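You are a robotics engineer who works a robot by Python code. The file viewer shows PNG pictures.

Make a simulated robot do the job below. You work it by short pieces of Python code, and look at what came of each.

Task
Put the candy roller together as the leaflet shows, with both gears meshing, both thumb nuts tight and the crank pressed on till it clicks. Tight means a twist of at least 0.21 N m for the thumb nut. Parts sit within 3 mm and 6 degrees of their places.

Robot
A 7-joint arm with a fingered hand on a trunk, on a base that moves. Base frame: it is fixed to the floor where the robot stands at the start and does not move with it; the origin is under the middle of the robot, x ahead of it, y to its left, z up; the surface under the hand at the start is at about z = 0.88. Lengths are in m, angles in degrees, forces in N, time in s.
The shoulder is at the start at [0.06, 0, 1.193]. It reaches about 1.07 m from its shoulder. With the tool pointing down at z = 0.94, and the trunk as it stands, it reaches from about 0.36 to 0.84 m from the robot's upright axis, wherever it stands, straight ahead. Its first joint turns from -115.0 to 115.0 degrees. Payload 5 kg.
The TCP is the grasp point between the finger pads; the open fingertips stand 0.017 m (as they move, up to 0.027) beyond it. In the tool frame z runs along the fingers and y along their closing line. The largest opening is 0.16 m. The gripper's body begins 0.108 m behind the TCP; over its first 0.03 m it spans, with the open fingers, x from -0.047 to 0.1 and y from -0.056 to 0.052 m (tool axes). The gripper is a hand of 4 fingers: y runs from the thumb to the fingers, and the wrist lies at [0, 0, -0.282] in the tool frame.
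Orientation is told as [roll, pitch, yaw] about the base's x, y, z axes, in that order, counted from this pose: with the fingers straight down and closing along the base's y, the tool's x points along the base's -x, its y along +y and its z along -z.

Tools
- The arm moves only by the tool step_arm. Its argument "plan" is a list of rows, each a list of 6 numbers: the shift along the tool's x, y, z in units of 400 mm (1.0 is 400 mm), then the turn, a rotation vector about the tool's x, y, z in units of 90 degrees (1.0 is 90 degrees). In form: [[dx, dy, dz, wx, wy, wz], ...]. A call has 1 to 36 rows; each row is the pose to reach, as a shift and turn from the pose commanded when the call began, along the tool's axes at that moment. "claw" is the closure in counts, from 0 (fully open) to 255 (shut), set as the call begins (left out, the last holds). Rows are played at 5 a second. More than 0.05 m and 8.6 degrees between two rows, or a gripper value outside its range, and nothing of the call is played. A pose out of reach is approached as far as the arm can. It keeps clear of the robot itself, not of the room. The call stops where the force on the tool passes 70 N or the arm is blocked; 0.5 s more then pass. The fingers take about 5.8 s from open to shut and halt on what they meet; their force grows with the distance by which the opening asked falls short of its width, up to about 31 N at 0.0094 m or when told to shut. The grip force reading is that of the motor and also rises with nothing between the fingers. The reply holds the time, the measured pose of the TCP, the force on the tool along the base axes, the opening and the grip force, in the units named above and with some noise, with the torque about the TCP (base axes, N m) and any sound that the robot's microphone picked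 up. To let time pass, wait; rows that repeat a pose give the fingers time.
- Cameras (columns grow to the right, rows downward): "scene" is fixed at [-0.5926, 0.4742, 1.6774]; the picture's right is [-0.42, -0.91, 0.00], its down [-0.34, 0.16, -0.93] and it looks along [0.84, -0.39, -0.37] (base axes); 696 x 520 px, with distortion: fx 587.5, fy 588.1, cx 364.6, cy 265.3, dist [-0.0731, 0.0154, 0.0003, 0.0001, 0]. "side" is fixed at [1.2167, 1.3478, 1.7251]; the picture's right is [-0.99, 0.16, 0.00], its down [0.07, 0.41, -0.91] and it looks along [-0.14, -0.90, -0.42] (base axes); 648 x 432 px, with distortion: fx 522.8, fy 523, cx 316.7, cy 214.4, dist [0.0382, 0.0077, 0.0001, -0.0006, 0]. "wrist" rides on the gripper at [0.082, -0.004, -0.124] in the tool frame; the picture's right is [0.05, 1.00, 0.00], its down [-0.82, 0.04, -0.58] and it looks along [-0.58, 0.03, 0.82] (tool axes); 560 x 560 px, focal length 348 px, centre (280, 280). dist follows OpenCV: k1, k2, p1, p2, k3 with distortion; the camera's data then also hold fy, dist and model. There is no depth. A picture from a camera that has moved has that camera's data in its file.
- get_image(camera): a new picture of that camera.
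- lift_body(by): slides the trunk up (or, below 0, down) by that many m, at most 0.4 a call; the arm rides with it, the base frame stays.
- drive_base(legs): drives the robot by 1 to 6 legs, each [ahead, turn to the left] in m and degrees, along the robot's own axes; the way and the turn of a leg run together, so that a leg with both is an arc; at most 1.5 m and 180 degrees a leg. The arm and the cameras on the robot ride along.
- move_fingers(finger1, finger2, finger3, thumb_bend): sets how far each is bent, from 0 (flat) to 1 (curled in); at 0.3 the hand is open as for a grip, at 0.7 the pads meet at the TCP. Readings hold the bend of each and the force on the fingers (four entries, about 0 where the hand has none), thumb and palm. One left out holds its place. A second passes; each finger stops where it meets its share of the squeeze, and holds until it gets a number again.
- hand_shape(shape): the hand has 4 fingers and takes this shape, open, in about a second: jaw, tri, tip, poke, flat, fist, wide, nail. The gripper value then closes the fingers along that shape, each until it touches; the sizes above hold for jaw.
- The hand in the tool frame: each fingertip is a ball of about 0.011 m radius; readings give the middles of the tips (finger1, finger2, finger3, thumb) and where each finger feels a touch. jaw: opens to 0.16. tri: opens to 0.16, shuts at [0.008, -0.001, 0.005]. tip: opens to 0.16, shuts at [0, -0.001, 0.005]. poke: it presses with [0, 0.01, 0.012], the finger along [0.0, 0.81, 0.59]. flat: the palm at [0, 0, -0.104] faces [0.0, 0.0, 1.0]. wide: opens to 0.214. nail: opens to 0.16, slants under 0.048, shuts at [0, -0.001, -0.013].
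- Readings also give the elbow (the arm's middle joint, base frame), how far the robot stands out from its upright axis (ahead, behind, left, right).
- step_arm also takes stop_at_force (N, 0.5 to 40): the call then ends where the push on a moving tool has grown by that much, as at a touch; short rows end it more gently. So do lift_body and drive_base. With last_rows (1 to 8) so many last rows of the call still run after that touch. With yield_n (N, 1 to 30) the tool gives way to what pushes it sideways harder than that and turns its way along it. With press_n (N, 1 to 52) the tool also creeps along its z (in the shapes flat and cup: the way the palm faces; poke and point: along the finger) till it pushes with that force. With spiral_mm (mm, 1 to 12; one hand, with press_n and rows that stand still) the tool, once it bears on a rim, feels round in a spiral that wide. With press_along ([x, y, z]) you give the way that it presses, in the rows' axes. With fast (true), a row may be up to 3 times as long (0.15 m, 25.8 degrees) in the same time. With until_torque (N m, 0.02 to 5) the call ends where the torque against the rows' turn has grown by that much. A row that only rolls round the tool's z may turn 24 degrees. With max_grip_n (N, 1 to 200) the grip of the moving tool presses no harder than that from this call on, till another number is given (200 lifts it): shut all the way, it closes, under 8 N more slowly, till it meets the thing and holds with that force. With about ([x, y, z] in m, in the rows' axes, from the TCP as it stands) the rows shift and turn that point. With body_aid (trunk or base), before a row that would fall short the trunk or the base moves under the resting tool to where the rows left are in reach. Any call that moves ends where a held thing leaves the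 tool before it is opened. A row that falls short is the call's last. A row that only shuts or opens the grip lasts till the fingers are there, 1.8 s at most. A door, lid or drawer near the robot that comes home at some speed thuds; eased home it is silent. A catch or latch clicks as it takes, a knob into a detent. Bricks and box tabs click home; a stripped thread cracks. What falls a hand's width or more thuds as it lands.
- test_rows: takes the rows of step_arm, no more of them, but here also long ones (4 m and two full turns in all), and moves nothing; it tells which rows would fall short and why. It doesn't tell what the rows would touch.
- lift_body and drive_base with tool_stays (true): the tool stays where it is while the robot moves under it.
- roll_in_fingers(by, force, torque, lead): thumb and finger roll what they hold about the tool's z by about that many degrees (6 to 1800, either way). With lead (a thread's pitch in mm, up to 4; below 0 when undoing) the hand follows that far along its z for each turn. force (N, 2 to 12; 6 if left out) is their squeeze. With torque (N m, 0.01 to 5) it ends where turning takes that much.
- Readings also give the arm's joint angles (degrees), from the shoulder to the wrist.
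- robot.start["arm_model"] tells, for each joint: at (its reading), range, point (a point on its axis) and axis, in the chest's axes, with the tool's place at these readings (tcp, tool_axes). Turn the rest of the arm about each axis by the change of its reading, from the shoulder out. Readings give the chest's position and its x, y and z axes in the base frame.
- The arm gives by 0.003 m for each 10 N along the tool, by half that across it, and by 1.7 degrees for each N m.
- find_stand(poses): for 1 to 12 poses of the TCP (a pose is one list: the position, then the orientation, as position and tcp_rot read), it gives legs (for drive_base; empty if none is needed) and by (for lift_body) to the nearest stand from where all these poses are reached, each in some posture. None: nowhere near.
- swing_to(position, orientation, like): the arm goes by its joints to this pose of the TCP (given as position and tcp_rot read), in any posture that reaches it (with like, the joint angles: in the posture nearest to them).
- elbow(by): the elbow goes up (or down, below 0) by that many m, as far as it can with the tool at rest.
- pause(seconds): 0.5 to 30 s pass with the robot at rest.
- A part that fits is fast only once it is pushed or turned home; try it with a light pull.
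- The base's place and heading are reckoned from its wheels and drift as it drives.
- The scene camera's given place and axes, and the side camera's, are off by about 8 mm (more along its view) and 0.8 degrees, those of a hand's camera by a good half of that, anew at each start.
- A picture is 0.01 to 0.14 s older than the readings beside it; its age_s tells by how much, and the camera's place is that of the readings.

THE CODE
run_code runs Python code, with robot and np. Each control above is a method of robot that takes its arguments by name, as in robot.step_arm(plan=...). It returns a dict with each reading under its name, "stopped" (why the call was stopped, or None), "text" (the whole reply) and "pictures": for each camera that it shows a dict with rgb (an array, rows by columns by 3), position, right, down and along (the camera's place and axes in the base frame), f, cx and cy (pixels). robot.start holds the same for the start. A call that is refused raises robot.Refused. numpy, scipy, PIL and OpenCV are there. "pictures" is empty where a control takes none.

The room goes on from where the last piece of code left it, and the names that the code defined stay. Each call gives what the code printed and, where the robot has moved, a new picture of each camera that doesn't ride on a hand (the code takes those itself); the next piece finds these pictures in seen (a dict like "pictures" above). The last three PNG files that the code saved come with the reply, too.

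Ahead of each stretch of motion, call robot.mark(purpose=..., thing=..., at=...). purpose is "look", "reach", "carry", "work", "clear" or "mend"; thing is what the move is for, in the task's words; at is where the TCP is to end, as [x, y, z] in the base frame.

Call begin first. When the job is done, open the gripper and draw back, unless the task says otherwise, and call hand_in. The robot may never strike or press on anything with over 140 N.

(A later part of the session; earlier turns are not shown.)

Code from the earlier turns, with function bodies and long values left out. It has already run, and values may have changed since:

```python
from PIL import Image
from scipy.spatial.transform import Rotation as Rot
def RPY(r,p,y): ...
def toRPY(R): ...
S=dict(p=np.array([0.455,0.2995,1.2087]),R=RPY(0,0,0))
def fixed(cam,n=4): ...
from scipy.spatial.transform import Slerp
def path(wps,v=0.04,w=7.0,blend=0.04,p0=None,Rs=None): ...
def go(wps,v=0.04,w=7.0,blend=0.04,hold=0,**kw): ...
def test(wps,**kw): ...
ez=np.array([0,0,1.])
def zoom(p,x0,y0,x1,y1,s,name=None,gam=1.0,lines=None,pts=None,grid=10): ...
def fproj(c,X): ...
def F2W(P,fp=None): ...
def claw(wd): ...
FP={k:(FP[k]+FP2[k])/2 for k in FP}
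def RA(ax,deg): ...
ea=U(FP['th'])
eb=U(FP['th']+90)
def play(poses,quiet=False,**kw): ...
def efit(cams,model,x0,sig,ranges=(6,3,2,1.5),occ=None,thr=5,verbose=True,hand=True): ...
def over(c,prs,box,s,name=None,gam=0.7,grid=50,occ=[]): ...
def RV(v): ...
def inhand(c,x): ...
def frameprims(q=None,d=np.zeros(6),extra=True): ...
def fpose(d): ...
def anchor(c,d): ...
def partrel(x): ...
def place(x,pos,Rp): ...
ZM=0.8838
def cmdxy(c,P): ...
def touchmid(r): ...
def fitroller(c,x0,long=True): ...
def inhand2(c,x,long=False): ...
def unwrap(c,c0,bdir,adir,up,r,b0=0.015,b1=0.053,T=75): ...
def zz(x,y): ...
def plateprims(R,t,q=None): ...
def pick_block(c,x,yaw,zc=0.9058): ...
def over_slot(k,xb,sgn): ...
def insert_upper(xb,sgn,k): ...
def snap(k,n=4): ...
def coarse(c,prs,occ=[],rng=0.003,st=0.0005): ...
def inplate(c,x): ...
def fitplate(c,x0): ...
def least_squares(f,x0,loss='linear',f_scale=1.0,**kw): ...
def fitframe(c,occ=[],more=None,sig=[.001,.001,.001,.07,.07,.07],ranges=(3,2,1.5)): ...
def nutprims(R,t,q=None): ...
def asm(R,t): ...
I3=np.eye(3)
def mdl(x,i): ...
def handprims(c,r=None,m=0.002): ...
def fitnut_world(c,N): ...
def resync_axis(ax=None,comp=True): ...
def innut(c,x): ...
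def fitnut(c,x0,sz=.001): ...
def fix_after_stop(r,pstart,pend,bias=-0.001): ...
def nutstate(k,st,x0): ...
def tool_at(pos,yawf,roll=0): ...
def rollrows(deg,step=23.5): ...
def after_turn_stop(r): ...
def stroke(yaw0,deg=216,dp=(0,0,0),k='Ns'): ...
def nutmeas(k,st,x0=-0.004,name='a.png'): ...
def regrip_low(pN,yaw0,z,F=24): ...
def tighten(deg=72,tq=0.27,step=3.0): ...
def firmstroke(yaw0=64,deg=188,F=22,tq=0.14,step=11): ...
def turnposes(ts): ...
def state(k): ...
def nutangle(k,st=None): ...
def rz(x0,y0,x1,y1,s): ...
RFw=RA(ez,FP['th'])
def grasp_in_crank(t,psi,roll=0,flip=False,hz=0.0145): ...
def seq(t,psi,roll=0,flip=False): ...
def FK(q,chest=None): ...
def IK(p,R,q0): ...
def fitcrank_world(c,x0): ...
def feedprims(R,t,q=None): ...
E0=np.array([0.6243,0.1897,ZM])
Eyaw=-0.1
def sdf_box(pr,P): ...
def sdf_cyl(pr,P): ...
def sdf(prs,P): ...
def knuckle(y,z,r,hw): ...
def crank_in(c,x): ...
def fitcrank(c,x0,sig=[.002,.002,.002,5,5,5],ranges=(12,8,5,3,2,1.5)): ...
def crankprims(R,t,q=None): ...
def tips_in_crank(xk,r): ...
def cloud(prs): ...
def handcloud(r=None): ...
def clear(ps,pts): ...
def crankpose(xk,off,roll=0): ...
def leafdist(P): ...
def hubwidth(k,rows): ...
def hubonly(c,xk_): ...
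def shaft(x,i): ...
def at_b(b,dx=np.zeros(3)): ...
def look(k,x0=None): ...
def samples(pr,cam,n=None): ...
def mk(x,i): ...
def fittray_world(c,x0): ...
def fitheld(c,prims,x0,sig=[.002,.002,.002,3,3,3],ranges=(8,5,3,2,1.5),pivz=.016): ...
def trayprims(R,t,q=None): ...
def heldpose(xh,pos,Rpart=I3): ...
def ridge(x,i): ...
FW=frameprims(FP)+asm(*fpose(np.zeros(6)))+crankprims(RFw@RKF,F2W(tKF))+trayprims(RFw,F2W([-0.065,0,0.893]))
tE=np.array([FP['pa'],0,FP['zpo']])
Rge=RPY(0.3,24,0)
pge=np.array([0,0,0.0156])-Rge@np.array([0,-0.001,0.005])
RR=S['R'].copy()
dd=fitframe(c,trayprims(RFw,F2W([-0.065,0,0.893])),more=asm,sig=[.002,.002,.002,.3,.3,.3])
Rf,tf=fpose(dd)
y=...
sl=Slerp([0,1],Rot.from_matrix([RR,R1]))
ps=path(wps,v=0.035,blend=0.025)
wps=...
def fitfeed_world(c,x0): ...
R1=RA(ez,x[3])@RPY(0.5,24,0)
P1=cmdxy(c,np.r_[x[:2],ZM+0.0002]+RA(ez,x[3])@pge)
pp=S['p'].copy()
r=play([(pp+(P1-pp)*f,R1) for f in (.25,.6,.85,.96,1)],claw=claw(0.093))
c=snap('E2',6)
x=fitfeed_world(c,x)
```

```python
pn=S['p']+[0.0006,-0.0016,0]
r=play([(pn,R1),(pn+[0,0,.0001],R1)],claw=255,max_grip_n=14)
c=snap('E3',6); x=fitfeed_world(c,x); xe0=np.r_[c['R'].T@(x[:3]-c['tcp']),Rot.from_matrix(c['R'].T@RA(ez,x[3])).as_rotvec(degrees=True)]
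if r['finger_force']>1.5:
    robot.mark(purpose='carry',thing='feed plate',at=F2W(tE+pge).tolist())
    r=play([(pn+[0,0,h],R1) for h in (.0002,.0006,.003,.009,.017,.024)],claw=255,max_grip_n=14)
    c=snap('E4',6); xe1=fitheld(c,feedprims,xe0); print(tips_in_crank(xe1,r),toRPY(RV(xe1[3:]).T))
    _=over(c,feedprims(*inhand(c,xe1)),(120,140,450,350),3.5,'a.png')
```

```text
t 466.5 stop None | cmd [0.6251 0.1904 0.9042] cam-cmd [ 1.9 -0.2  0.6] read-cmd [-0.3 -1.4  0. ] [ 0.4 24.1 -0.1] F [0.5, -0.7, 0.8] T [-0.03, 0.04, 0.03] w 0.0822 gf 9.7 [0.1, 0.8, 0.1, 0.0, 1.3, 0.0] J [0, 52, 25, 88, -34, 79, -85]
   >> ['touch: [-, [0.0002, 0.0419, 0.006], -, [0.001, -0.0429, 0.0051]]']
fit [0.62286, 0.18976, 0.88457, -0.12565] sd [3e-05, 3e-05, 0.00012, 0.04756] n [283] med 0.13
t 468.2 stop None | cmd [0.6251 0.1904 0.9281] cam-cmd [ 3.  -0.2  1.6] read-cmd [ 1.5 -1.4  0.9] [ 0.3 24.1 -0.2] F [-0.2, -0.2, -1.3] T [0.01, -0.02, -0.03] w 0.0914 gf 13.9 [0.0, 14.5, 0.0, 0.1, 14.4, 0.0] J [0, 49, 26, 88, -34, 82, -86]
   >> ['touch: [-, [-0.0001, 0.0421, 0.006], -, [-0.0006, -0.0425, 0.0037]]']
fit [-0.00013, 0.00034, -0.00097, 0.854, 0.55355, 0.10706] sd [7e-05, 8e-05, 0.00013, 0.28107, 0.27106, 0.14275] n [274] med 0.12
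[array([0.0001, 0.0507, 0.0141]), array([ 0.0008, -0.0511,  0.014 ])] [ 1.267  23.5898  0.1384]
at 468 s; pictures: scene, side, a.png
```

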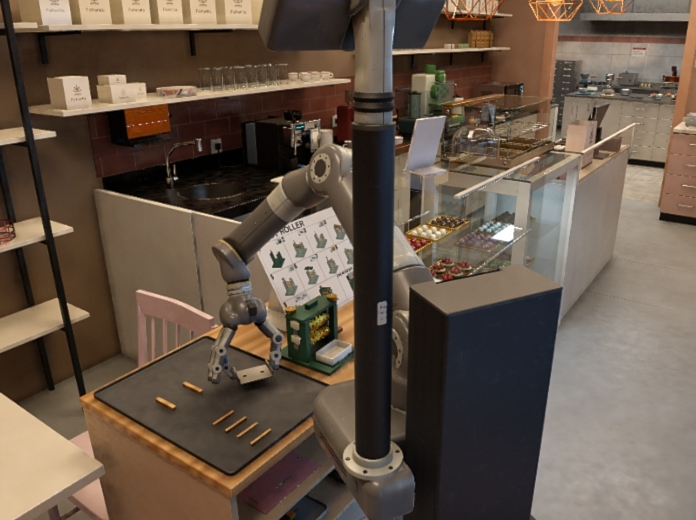

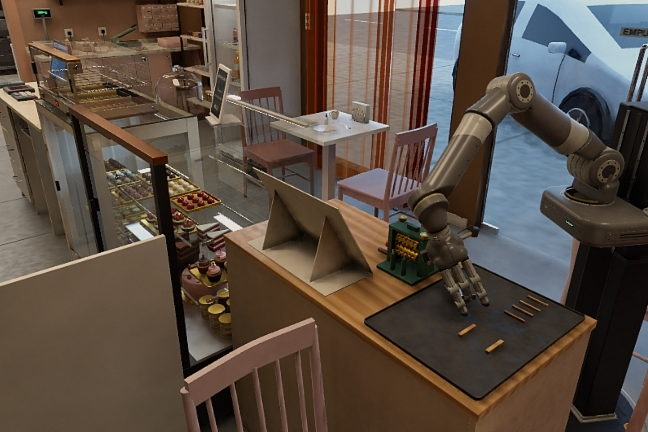

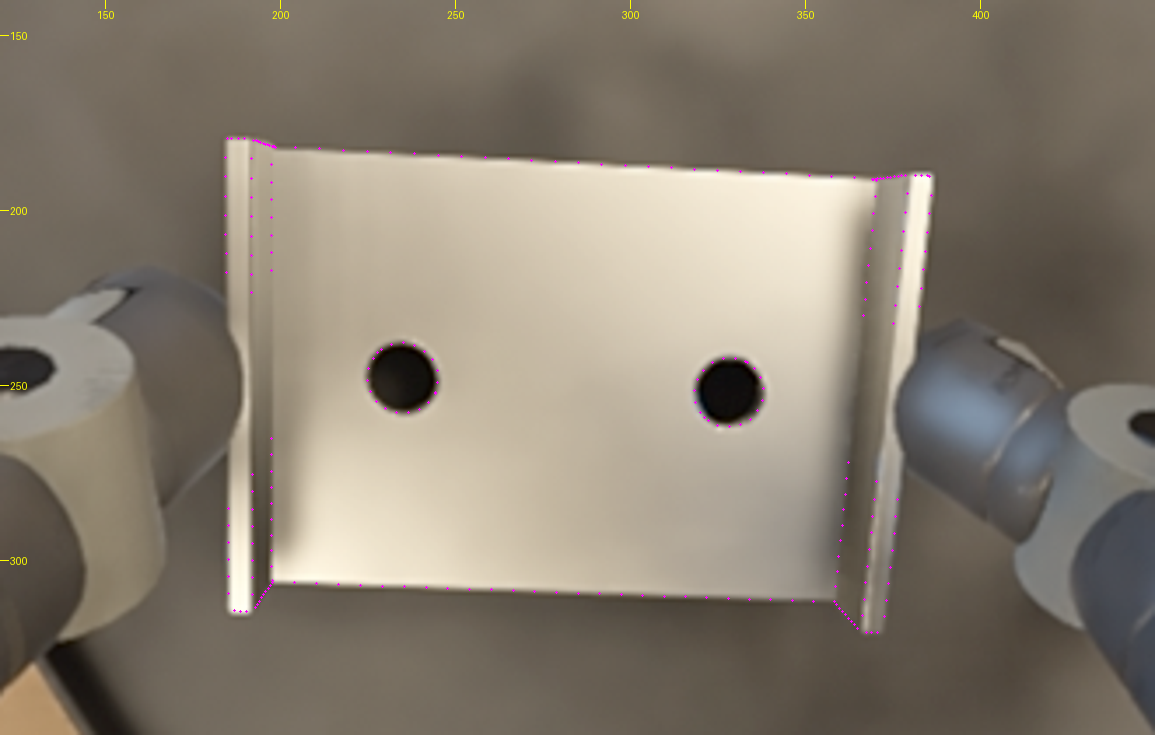

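```python
Ph,Rh=heldpose(xe1,tE+[0.003,0,.0235]); sl=Slerp([0,1],Rot.from_matrix([S['R'],Rh]))
wps=[(S['p']+[0.01,0.012,.03],sl(.15).as_matrix()),(heldpose(xe1,[0.08,0.155,0.985])[0],Rh),(heldpose(xe1,[0.075,0.01,0.985])[0],Rh),(Ph,Rh)]
ps=path(wps,v=0.03,blend=0.02); print(test(wps,v=0.03,blend=0.02))
cl=np.c_[clear(ps,handcloud()),clear(ps,cloud(feedprims(RV(xe1[3:]),xe1[:3])))]; print(cl)
if cl[:-2,0].min()>0.012 and cl[:-2,3].min()>0.012 and cl[:,2].min()>0.02:
    r=play(ps)
    def lookfeed(k,x0):
        c=snap(k,6); xx=fitheld(c,feedprims,x0,ranges=(5,3,2,1.5)); occ=feedprims(*inhand(c,xx)); dd=fitframe(c,occ+trayprims(RFw,F2W([-0.065,0,0.893])),more=asm,sig=[.002,.002,.002,.3,.3,.3]); anchor(c,dd)
        pf,Rf_=partrel(xx); print('feed in frame',pf,'target',tE,'rot err',Rot.from_matrix(Rf_).as_rotvec(degrees=True))
        Image.fromarray(np.hstack([over(c,frameprims(FP,dd)+asm(*fpose(dd))+occ,(60,0,500,400),2),zoom(c,60,0,500,400,2,gam=.7,grid=50)])).save('a.png'); return c,dd,xx
    c,d,xe2=lookfeed('E5',xe1)
```

```text
every row is in reach
fingertips at the last pose, as now bent (base frame): [[0.684, 0.101, 1.0], [0.73, 0.077, 0.985], [0.731, 0.13, 0.976], [0.783, -0.009, 0.985]]
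[[0.036 0.026 0.179 0.085 0.036 0.221]
 [0.036 0.045 0.18  0.087 0.055 0.22 ]
 [0.03  0.058 0.173 0.082 0.068 0.208]
 [0.027 0.069 0.166 0.073 0.079 0.196]
 [0.035 0.081 0.151 0.06  0.09  0.184]
 [0.042 0.09  0.135 0.043 0.099 0.17 ]
 [0.032 0.092 0.114 0.023 0.101 0.145]
 [0.031 0.092 0.094 0.017 0.101 0.119]
 [0.031 0.092 0.079 0.016 0.101 0.095]
 [0.028 0.092 0.06  0.015 0.101 0.073]
 [0.026 0.089 0.05  0.012 0.098 0.058]
 [0.017 0.082 0.052 0.008 0.091 0.056]
 [0.012 0.077 0.054 0.009 0.086 0.057]]
at 468 s; pictures: scene, side
```

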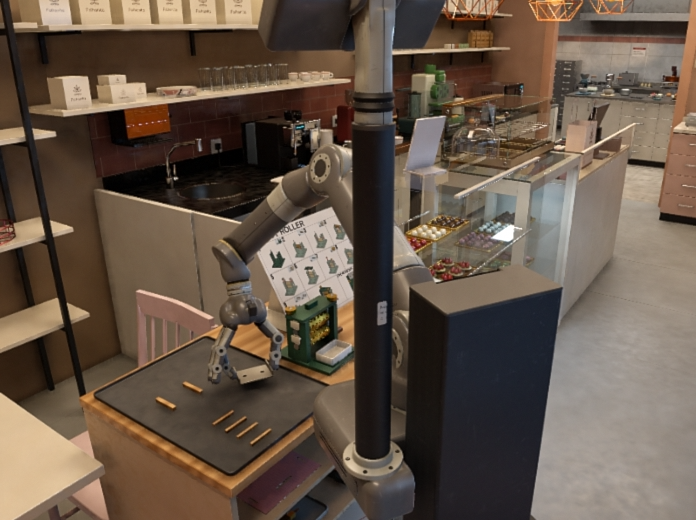

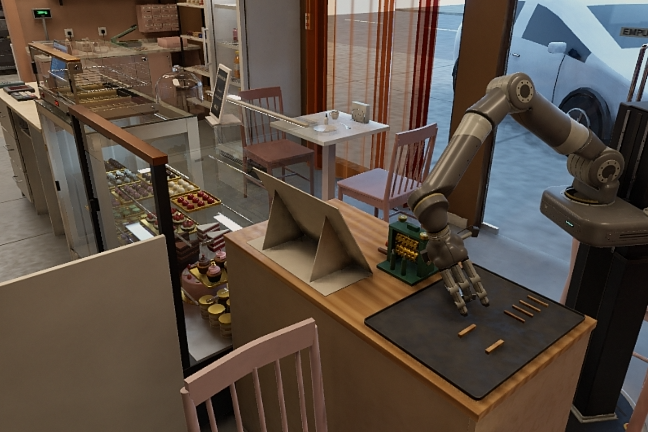

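```python
wps=[(S['p']+[0.01,0.012,.03],sl(.15).as_matrix()),(heldpose(xe1,[0.086,0.158,0.982])[0],Rh),(heldpose(xe1,[0.08,0.008,0.982])[0],Rh),(Ph,Rh)]
ps=path(wps,v=0.03,blend=0.02)
cl=np.c_[clear(ps,handcloud()),clear(ps,cloud(feedprims(RV(xe1[3:]),xe1[:3])))]; print(cl.min(0),cl[:-2].min(0))
def lookfeed(k,x0):
    c=snap(k,6); xx=fitheld(c,feedprims,x0,ranges=(5,3,2,1.5)); occ=feedprims(*inhand(c,xx)); dd=fitframe(c,occ+trayprims(RFw,F2W([-0.065,0,0.893])),more=asm,sig=[.002,.002,.002,.3,.3,.3]); anchor(c,dd)
    pf,Rf_=partrel(xx); print('feed in frame',pf,'target',tE,'rot err',Rot.from_matrix(Rf_).as_rotvec(degrees=True))
    Image.fromarray(np.hstack([over(c,frameprims(FP,dd)+asm(*fpose(dd))+occ,(60,0,500,400),2),zoom(c,60,0,500,400,2,gam=.7,grid=50)])).save('a.png'); return c,dd,xx
r=play(ps)
c,d,xe2=lookfeed('E5',xe1)
```

```text
[0.012 0.026 0.045 0.009 0.036 0.053] [0.027 0.026 0.045 0.016 0.036 0.053]
t 471.1 stop None | cmd [0.7575 0.036  0.9894] cam-cmd [ 2.2 -0.4 -0.1] read-cmd [ 0.6 -0.7 -0.8] [ 1.3 23.4 31.7] F [-0.1, -0.9, -2.6] T [0.01, 0.01, 0.01] w 0.0936 gf 14.3 [0.0, 13.8, 0.1, 0.0, 13.8, 0.0] J [3, 56, 20, 62, -57, 107, -138]
   >> ['touch: [-, [0.0004, 0.0412, 0.0053], -, [-0.0001, -0.0421, 0.0041]]']
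fit [9e-05, -0.00023, 3e-05, 0.05042, -0.54803, -0.2165] sd [8e-05, 7e-05, 0.00012, 0.25129, 0.25063, 0.13082] n [283] med 0.13
fit [-0.00071, 0.0002, -0.00055, -0.27427, -0.14618, 0.24421] sd [3e-05, 3e-05, 6e-05, 0.06631, 0.0554, 0.02624] n [352] med 0.21
feed in frame [ 0.0603 -0.0016  0.9707] target [0.0561 0.     0.9469] rot err [ 0.3841 -0.7511 -0.24  ]
at 471 s; pictures: scene, side, a.png
```

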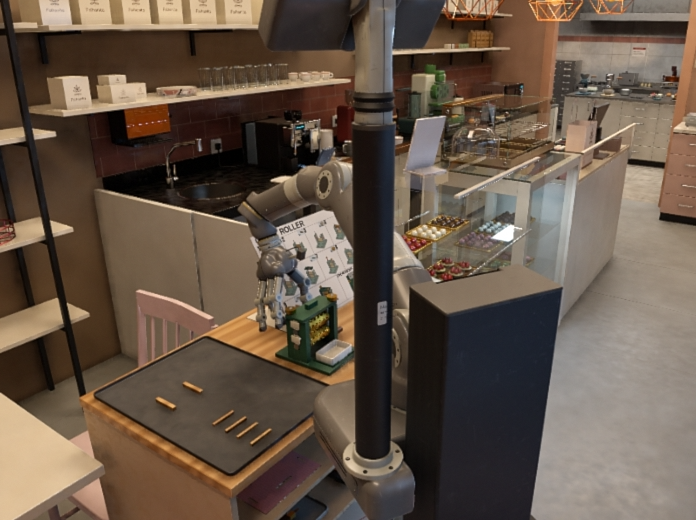

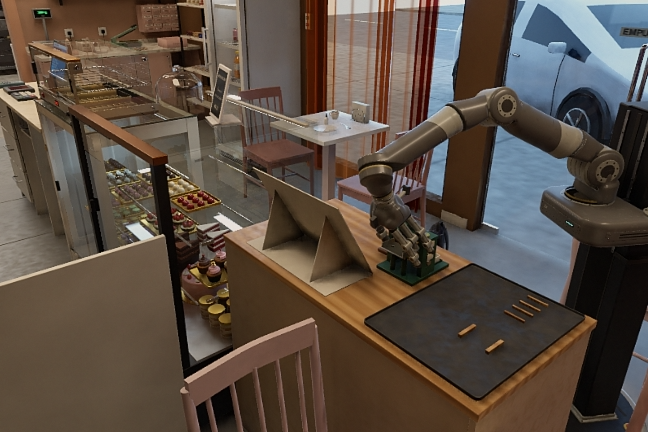

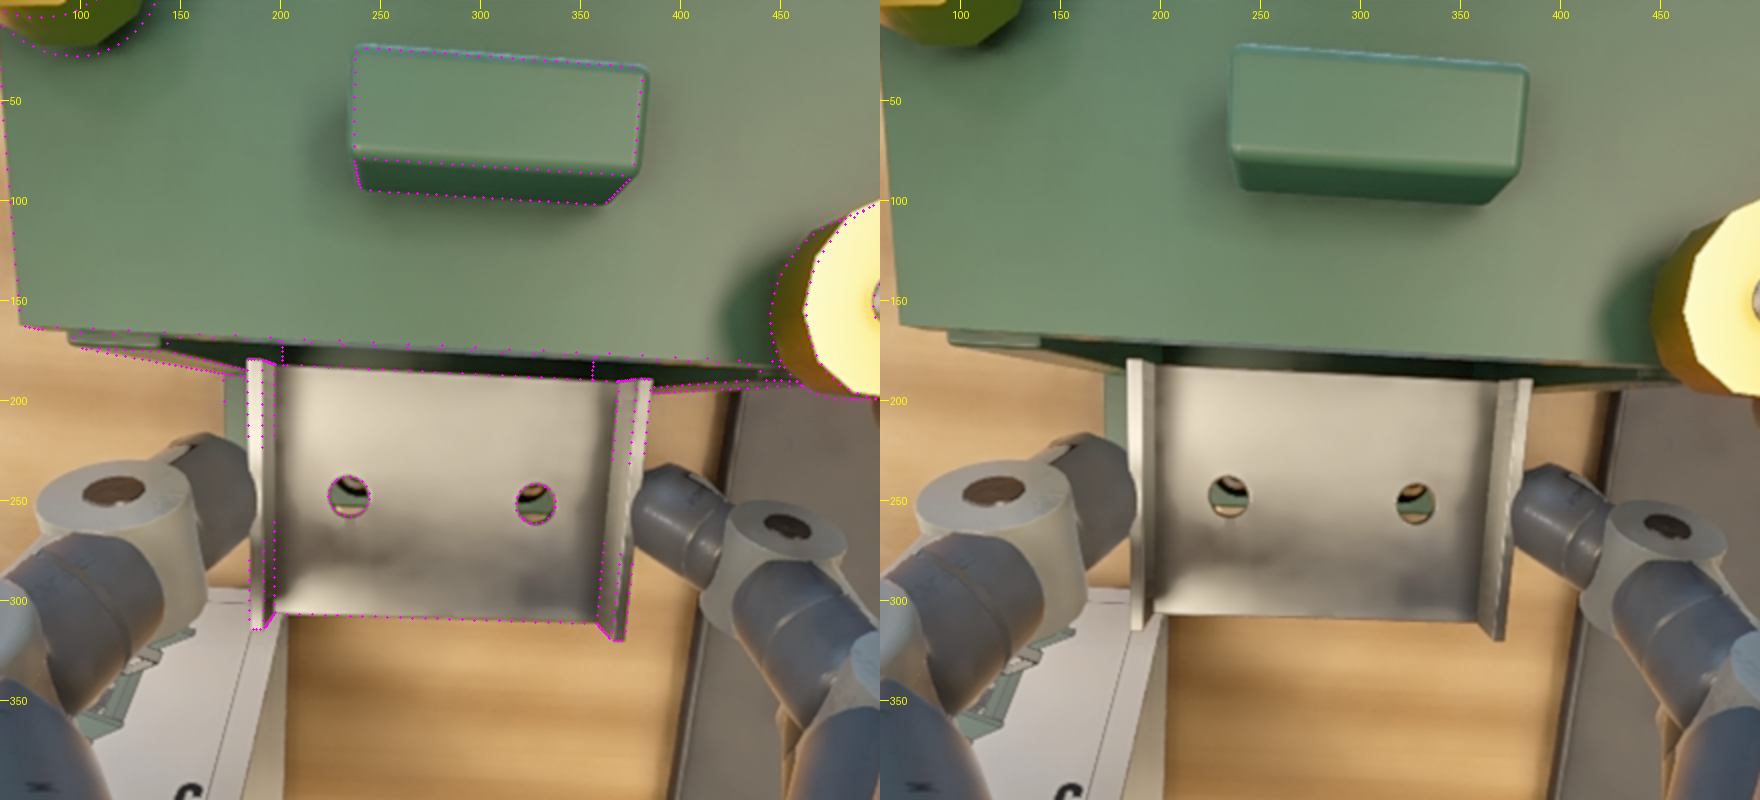

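```python
ps=[place(xe2,tE+[da,0,h],I3) for da,h in((.0018,.0208),(0,.0175))]
r=play(ps)
c,d,xe3=lookfeed('E6',xe2); Rf,tf=fpose(d)
pins=[tf+Rf@np.array([FP['pa'],s*FP['pb'],FP['zp']]) for s in(-1,1)]; Rh_,th_=inhand(c,xe3); hol=[th_+Rh_@np.array([0,s*.022,0]) for s in(-1,1)]
hol=[np.r_[h[:2],p_[2]] for h,p_ in zip(hol,pins)]; print(fproj(c,np.array(pins)),fproj(c,np.array(hol)))
_=zoom(c,215,228,345,272,11,'b.png',pts=np.array(hol),gam=.8)
```

```text
t 471.8 stop None | cmd [0.7532 0.0354 0.9831] cam-cmd [ 1.6 -1.4  0. ] read-cmd [ 1.2 -0.9 -0.3] [ 0.7 24.3 32. ] F [-1.0, -0.6, -1.2] T [-0.01, -0.01, -0.01] w 0.0936 gf 13.9 [0.0, 13.7, 0.0, 0.0, 13.9, 0.1] J [2, 56, 19, 63, -57, 106, -137]
   >> ['touch: [-, [0.0003, 0.042, 0.006], -, [0.0004, -0.0424, 0.0035]]']
fit [-0.00028, -0.00012, 0.00013, -0.28352, 0.33117, -0.29992] sd [8e-05, 8e-05, 0.00012, 0.25607, 0.26544, 0.13967] n [279] med 0.16
fit [-0.00076, 0.00013, -0.00062, -0.18295, -0.00391, 0.14727] sd [3e-05, 3e-05, 6e-05, 0.06809, 0.05434, 0.02535] n [339] med 0.2
feed in frame [ 0.056  -0.0003  0.9645] target [0.0561 0.     0.9469] rot err [0.0725 0.4005 0.5451]
[[236.3765 246.8149]
 [326.3918 251.1515]] [[235.7691 247.1396]
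 [325.6739 250.6163]]
at 472 s; pictures: scene, side, a.png, b.png
```

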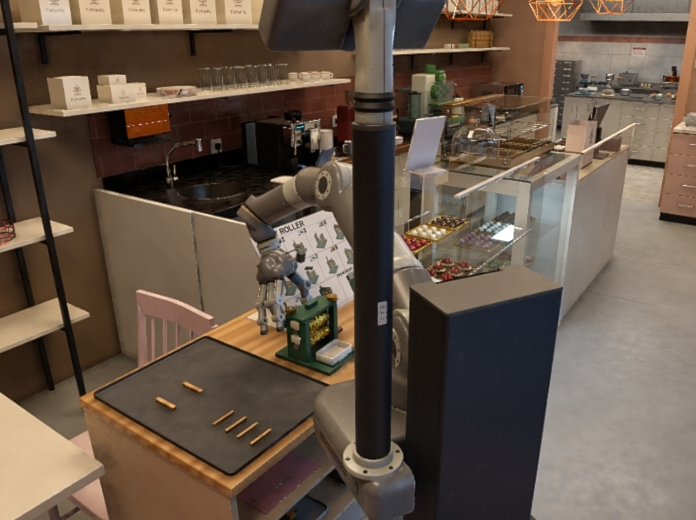

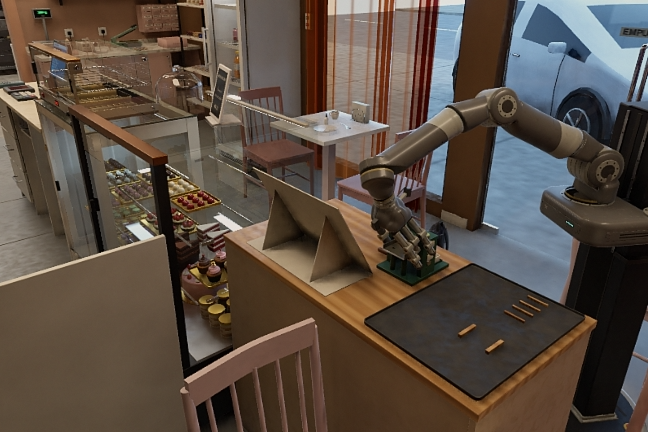

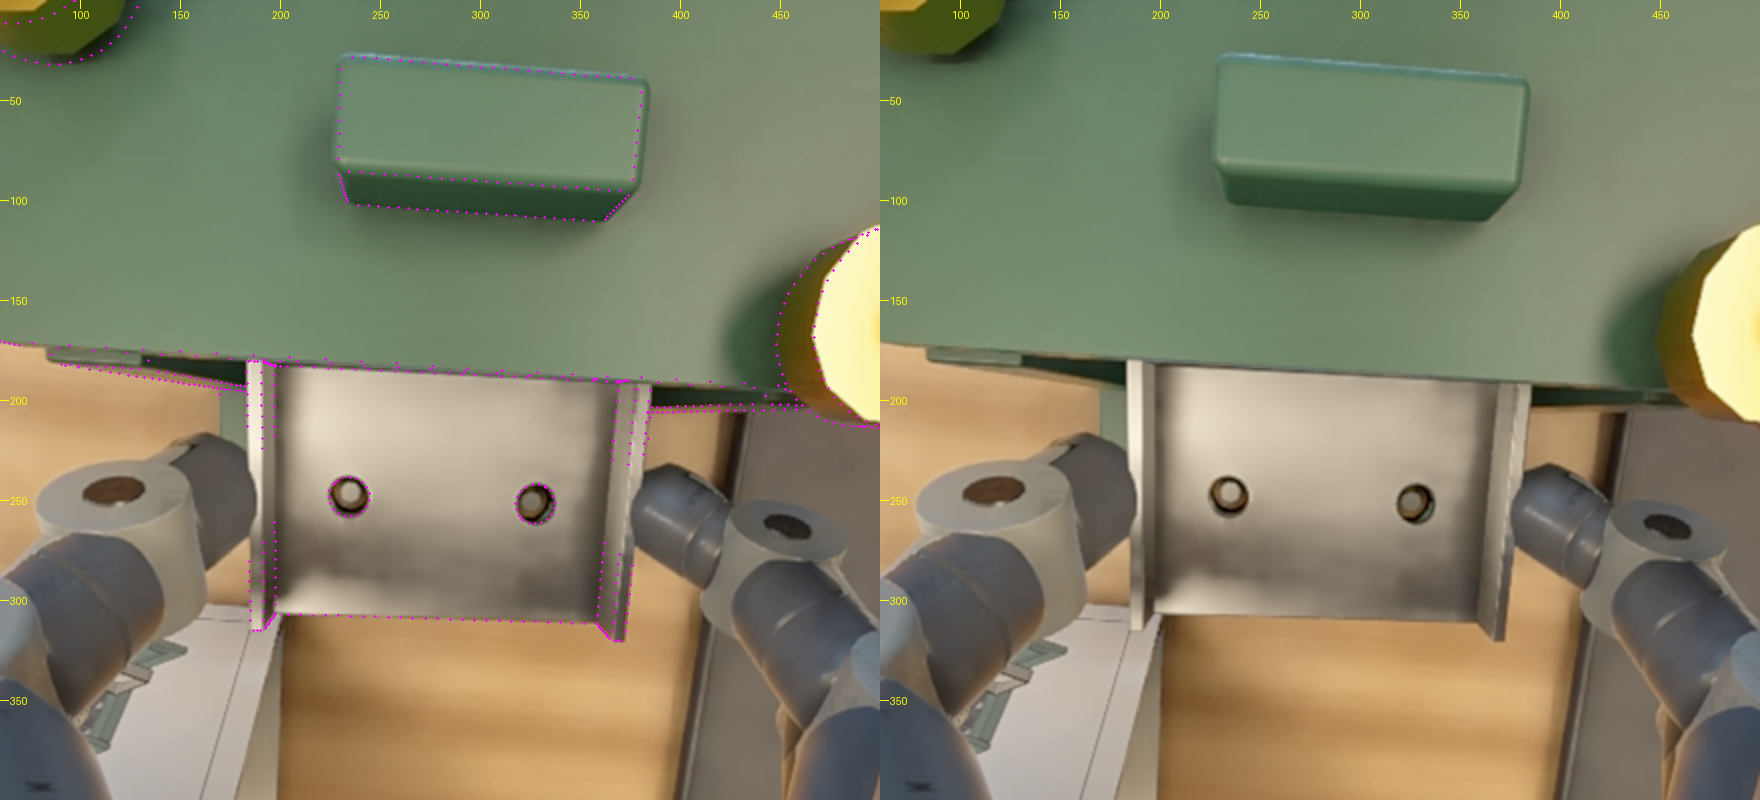

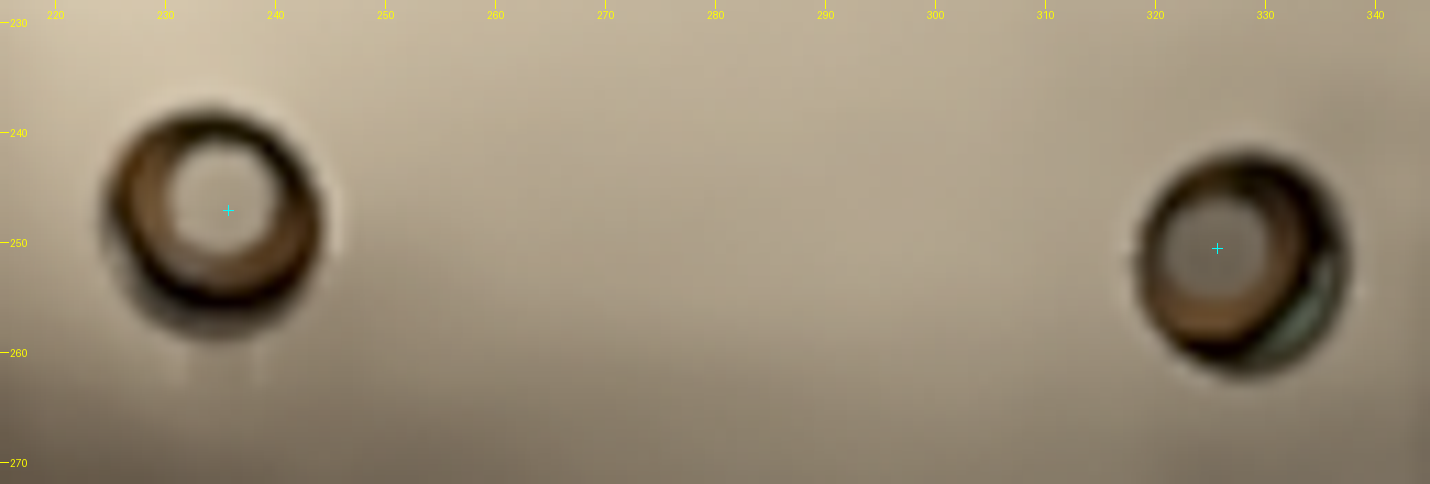

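```python
tE2=np.array([0.0557,-0.0005,tE[2]])
ps=[place(xe3,tE2+[0,0,h],I3) for h in(.015,.0115,.008,.0045,.002,.0005,-.001,-.002)]
r=play(ps,stop_at_force=3.5); fix_after_stop(r,ps[0][0],ps[-1][0]); print('F frame',RFw.T@np.array(r['ft_force']),RFw.T@np.array(r['ft_torque']))
c,d,xe4=lookfeed('E7',xe3)
```

```text
t 473.9 stop stopped in row 8: the force on the tool changed by as much as was asked; the commanded pose now lies on the row's line, as far along as the tool got | cmd [0.7529 0.035  0.9635] cam-cmd [ 1.5 -0.8  3.1] read-cmd [ 2.  -1.8  3.3] [ 1.  23.8 31.7] F [-0.4, 0.8, -0.4] T [0.02, 0.03, 0.01] w 0.0935 gf 14.2 [0.0, 14.2, 0.0, 0.1, 14.4, 0.0] J [3, 57, 20, 63, -56, 104, -136]
   >> ['touch: [-, [0.0, 0.0418, 0.0054], -, [0.0003, -0.0423, 0.0043]]']
F frame [ 0.0809  0.8908 -0.4   ] [0.0328 0.015  0.01  ]
fit [1e-05, -0.00013, -0.00017, -0.1584, 0.32233, 0.13224] sd [8e-05, 8e-05, 0.00012, 0.25847, 0.26428, 0.1355] n [280] med 0.17
fit [-0.0006, -0.00011, -0.00126, -0.51339, -0.13814, 0.0996] sd [2e-05, 3e-05, 6e-05, 0.05812, 0.05195, 0.02666] n [304] med 0.2
feed in frame [ 0.0559 -0.      0.9491] target [0.0561 0.     0.9469] rot err [ 0.8147  0.1345 -0.0405]
at 474 s; pictures: scene, side, a.png
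```

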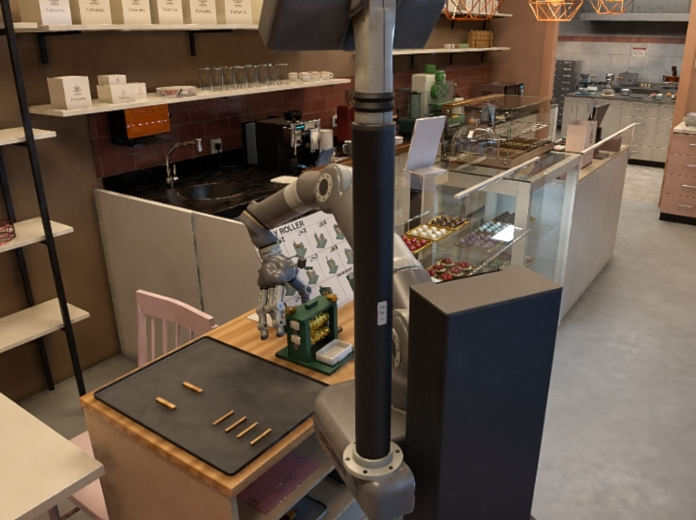

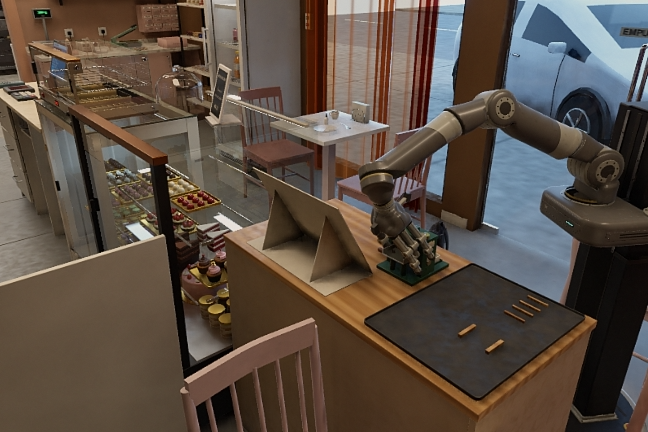

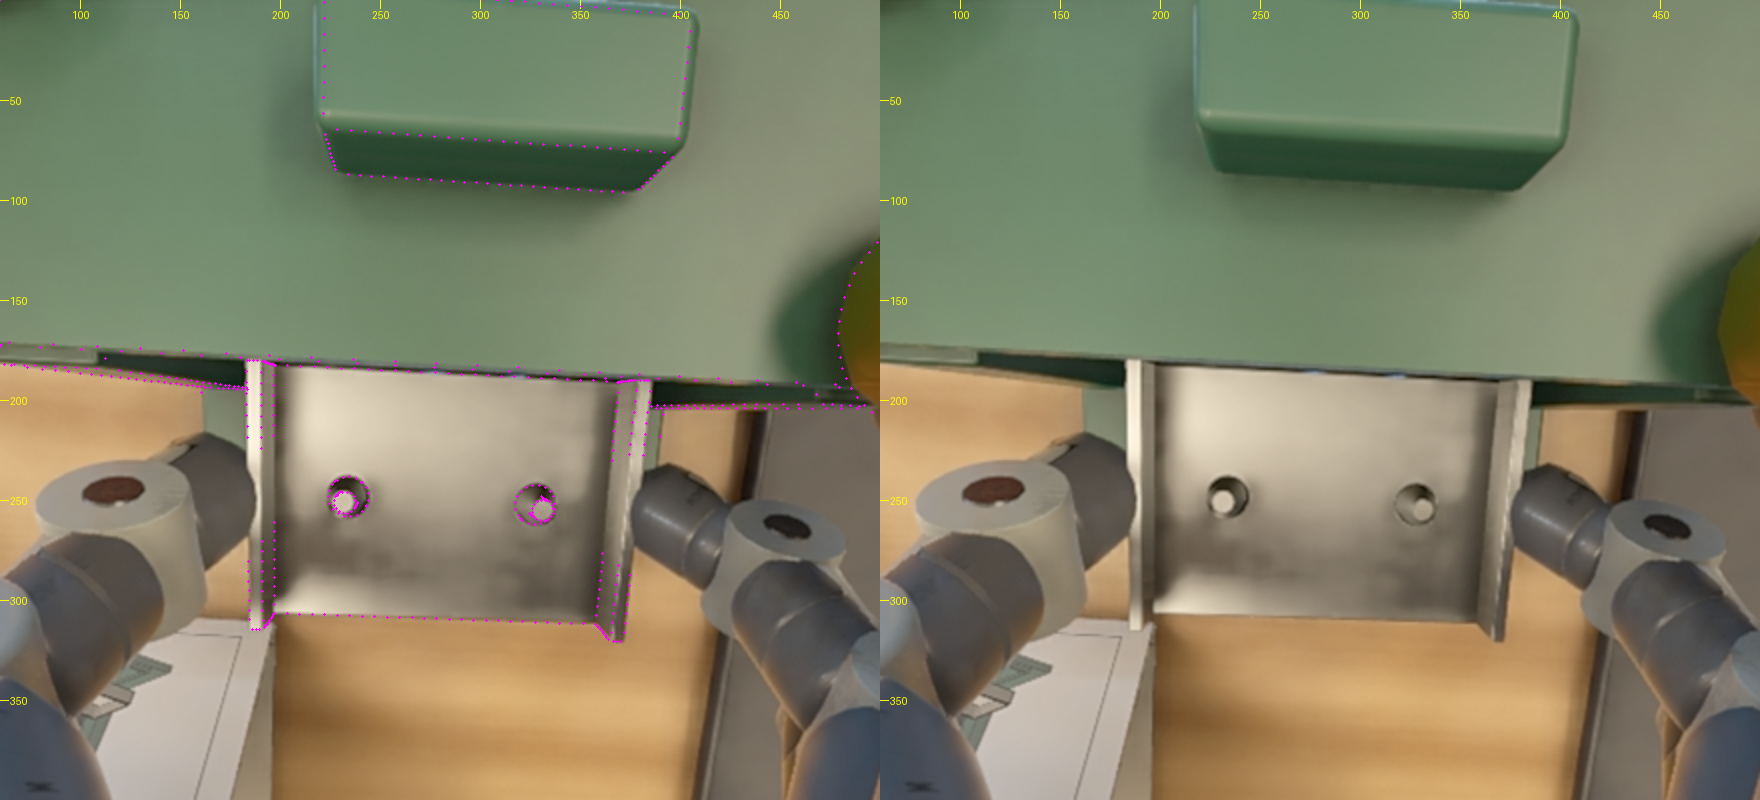

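```python
pp=S['p'].copy(); RR=S['R'].copy()
robot.mark(purpose='clear',thing='feed plate',at=F2W([-0.02,0.16,1.13]).tolist())
r=play([(pp,RR)],claw=claw(0.102))
c,d,xe5=lookfeed('E8',xe4); print(r['fingertips'])
FW2=FW+feedprims(RFw,F2W(tE))
Rend=RPY(0,5,20); Pend=F2W([-0.02,0.16,1.13])
wps=[(pp+[0,0,.03]+0.01*ea,RR),(pp+[0,0,.11]+0.02*ea+0.02*eb,RR),(Pend,Rend)]
ps=path(wps,v=0.035,blend=0.02); print(test(wps,v=0.035,blend=0.02)); _FW=FW; FW=FW2; print(clear(ps,handcloud()))
```

```text
t 475.0 stop None | cmd [0.7529 0.035  0.9667] cam-cmd [ 1.6 -0.7 -0.2] read-cmd [ 2.1 -1.7  0. ] [ 1.  23.8 31.6] F [-0.3, 0.4, 0.3] T [0.01, 0.02, -0.02] w 0.1097 gf 0.0 [0.1, 0.0, 0.0, 0.1, 0.0, 0.0] J [3, 57, 20, 63, -56, 104, -136]
   >> ['mean force: [0.21, 0.13, -0.17]']
fit [0.0001, -0.00012, -4e-05, -0.22112, 0.39922, -0.09994] sd [7e-05, 7e-05, 0.0001, 0.22916, 0.24812, 0.11662] n [335] med 0.16
fit [-0.00062, -0.00016, -0.00107, -0.50201, -0.11151, 0.0976] sd [2e-05, 3e-05, 6e-05, 0.05298, 0.0488, 0.02724] n [307] med 0.22
feed in frame [ 0.0559 -0.0001  0.9489] target [0.0561 0.     0.9469] rot err [ 0.9881  0.5018 -0.031 ]
[[0.0308, 0.11, -0.0025], [-0.0001, 0.0596, 0.007], [-0.0299, 0.1084, -0.0018], [0.0001, -0.0606, 0.0031]]
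every row is in reach
fingertips at the last pose, as now bent (base frame): [[0.536, 0.231, 1.143], [0.583, 0.186, 1.124], [0.593, 0.251, 1.138], [0.626, 0.069, 1.125]]
[[0.005 0.073 0.049]
 [0.018 0.104 0.06 ]
 [0.022 0.138 0.075]
 [0.041 0.167 0.094]
 [0.054 0.181 0.131]
 [0.054 0.192 0.17 ]
 [0.056 0.203 0.207]
 [0.07  0.213 0.241]
 [0.084 0.22  0.264]
 [0.091 0.223 0.273]]
at 475 s; pictures: scene, side, a.png
```

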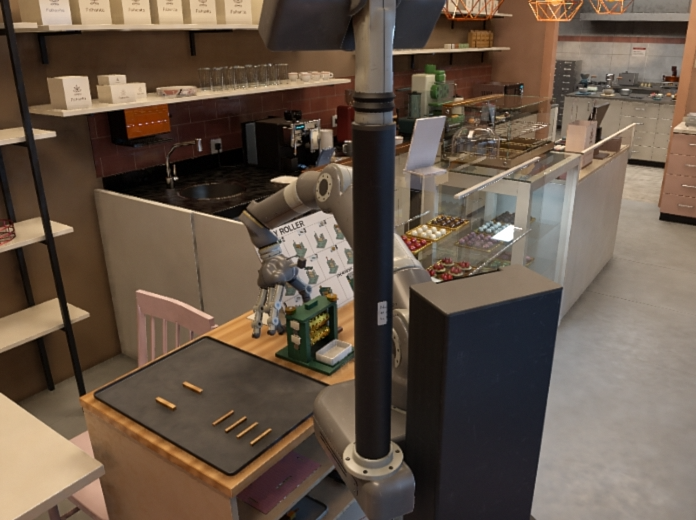

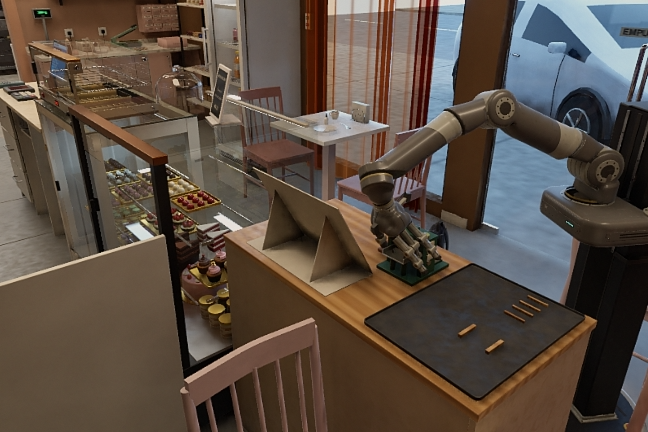

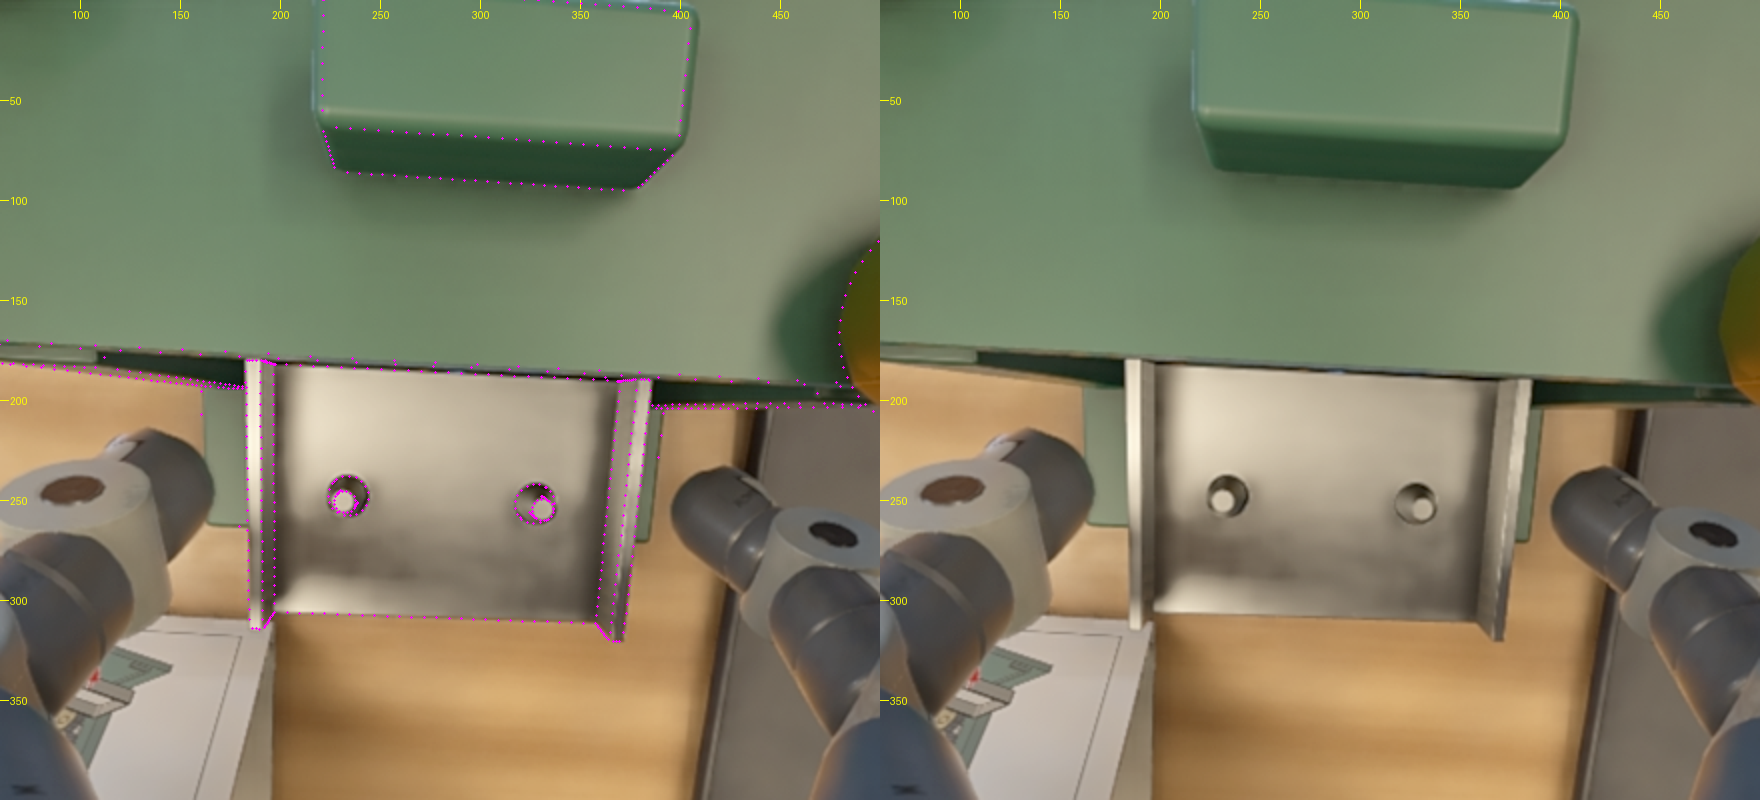

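```python
r=play(ps,claw=claw(0.13))
c=snap('END',6); sc_=fixed('scene',6); sd__=fixed('side',6)
_=zoom(c,0,0,560,560,2,'a.png',gam=.75,grid=50)
Image.fromarray(np.hstack([zoom(sc_,255,275,385,385,6,gam=.8,grid=0),zoom(sd__,350,195,480,305,6,gam=.8,grid=0)])).save('b.png')
```

```text
t 477.7 stop None | cmd [0.604  0.1295 1.13  ] cam-cmd [1.8 0.8 0.2] read-cmd [ 1.7 -0.8 -0.6] [-0.1  4.7 19.8] F [0.0, 0.0, -0.3] T [-0.01, -0.02, 0.01] w 0.1276 gf 0.1 [0.0, 0.0, 0.0, 0.0, 0.1, 0.0] J [8, 15, 28, 105, -30, 79, -110]
at 478 s; pictures: scene, side, a.png, b.png
```

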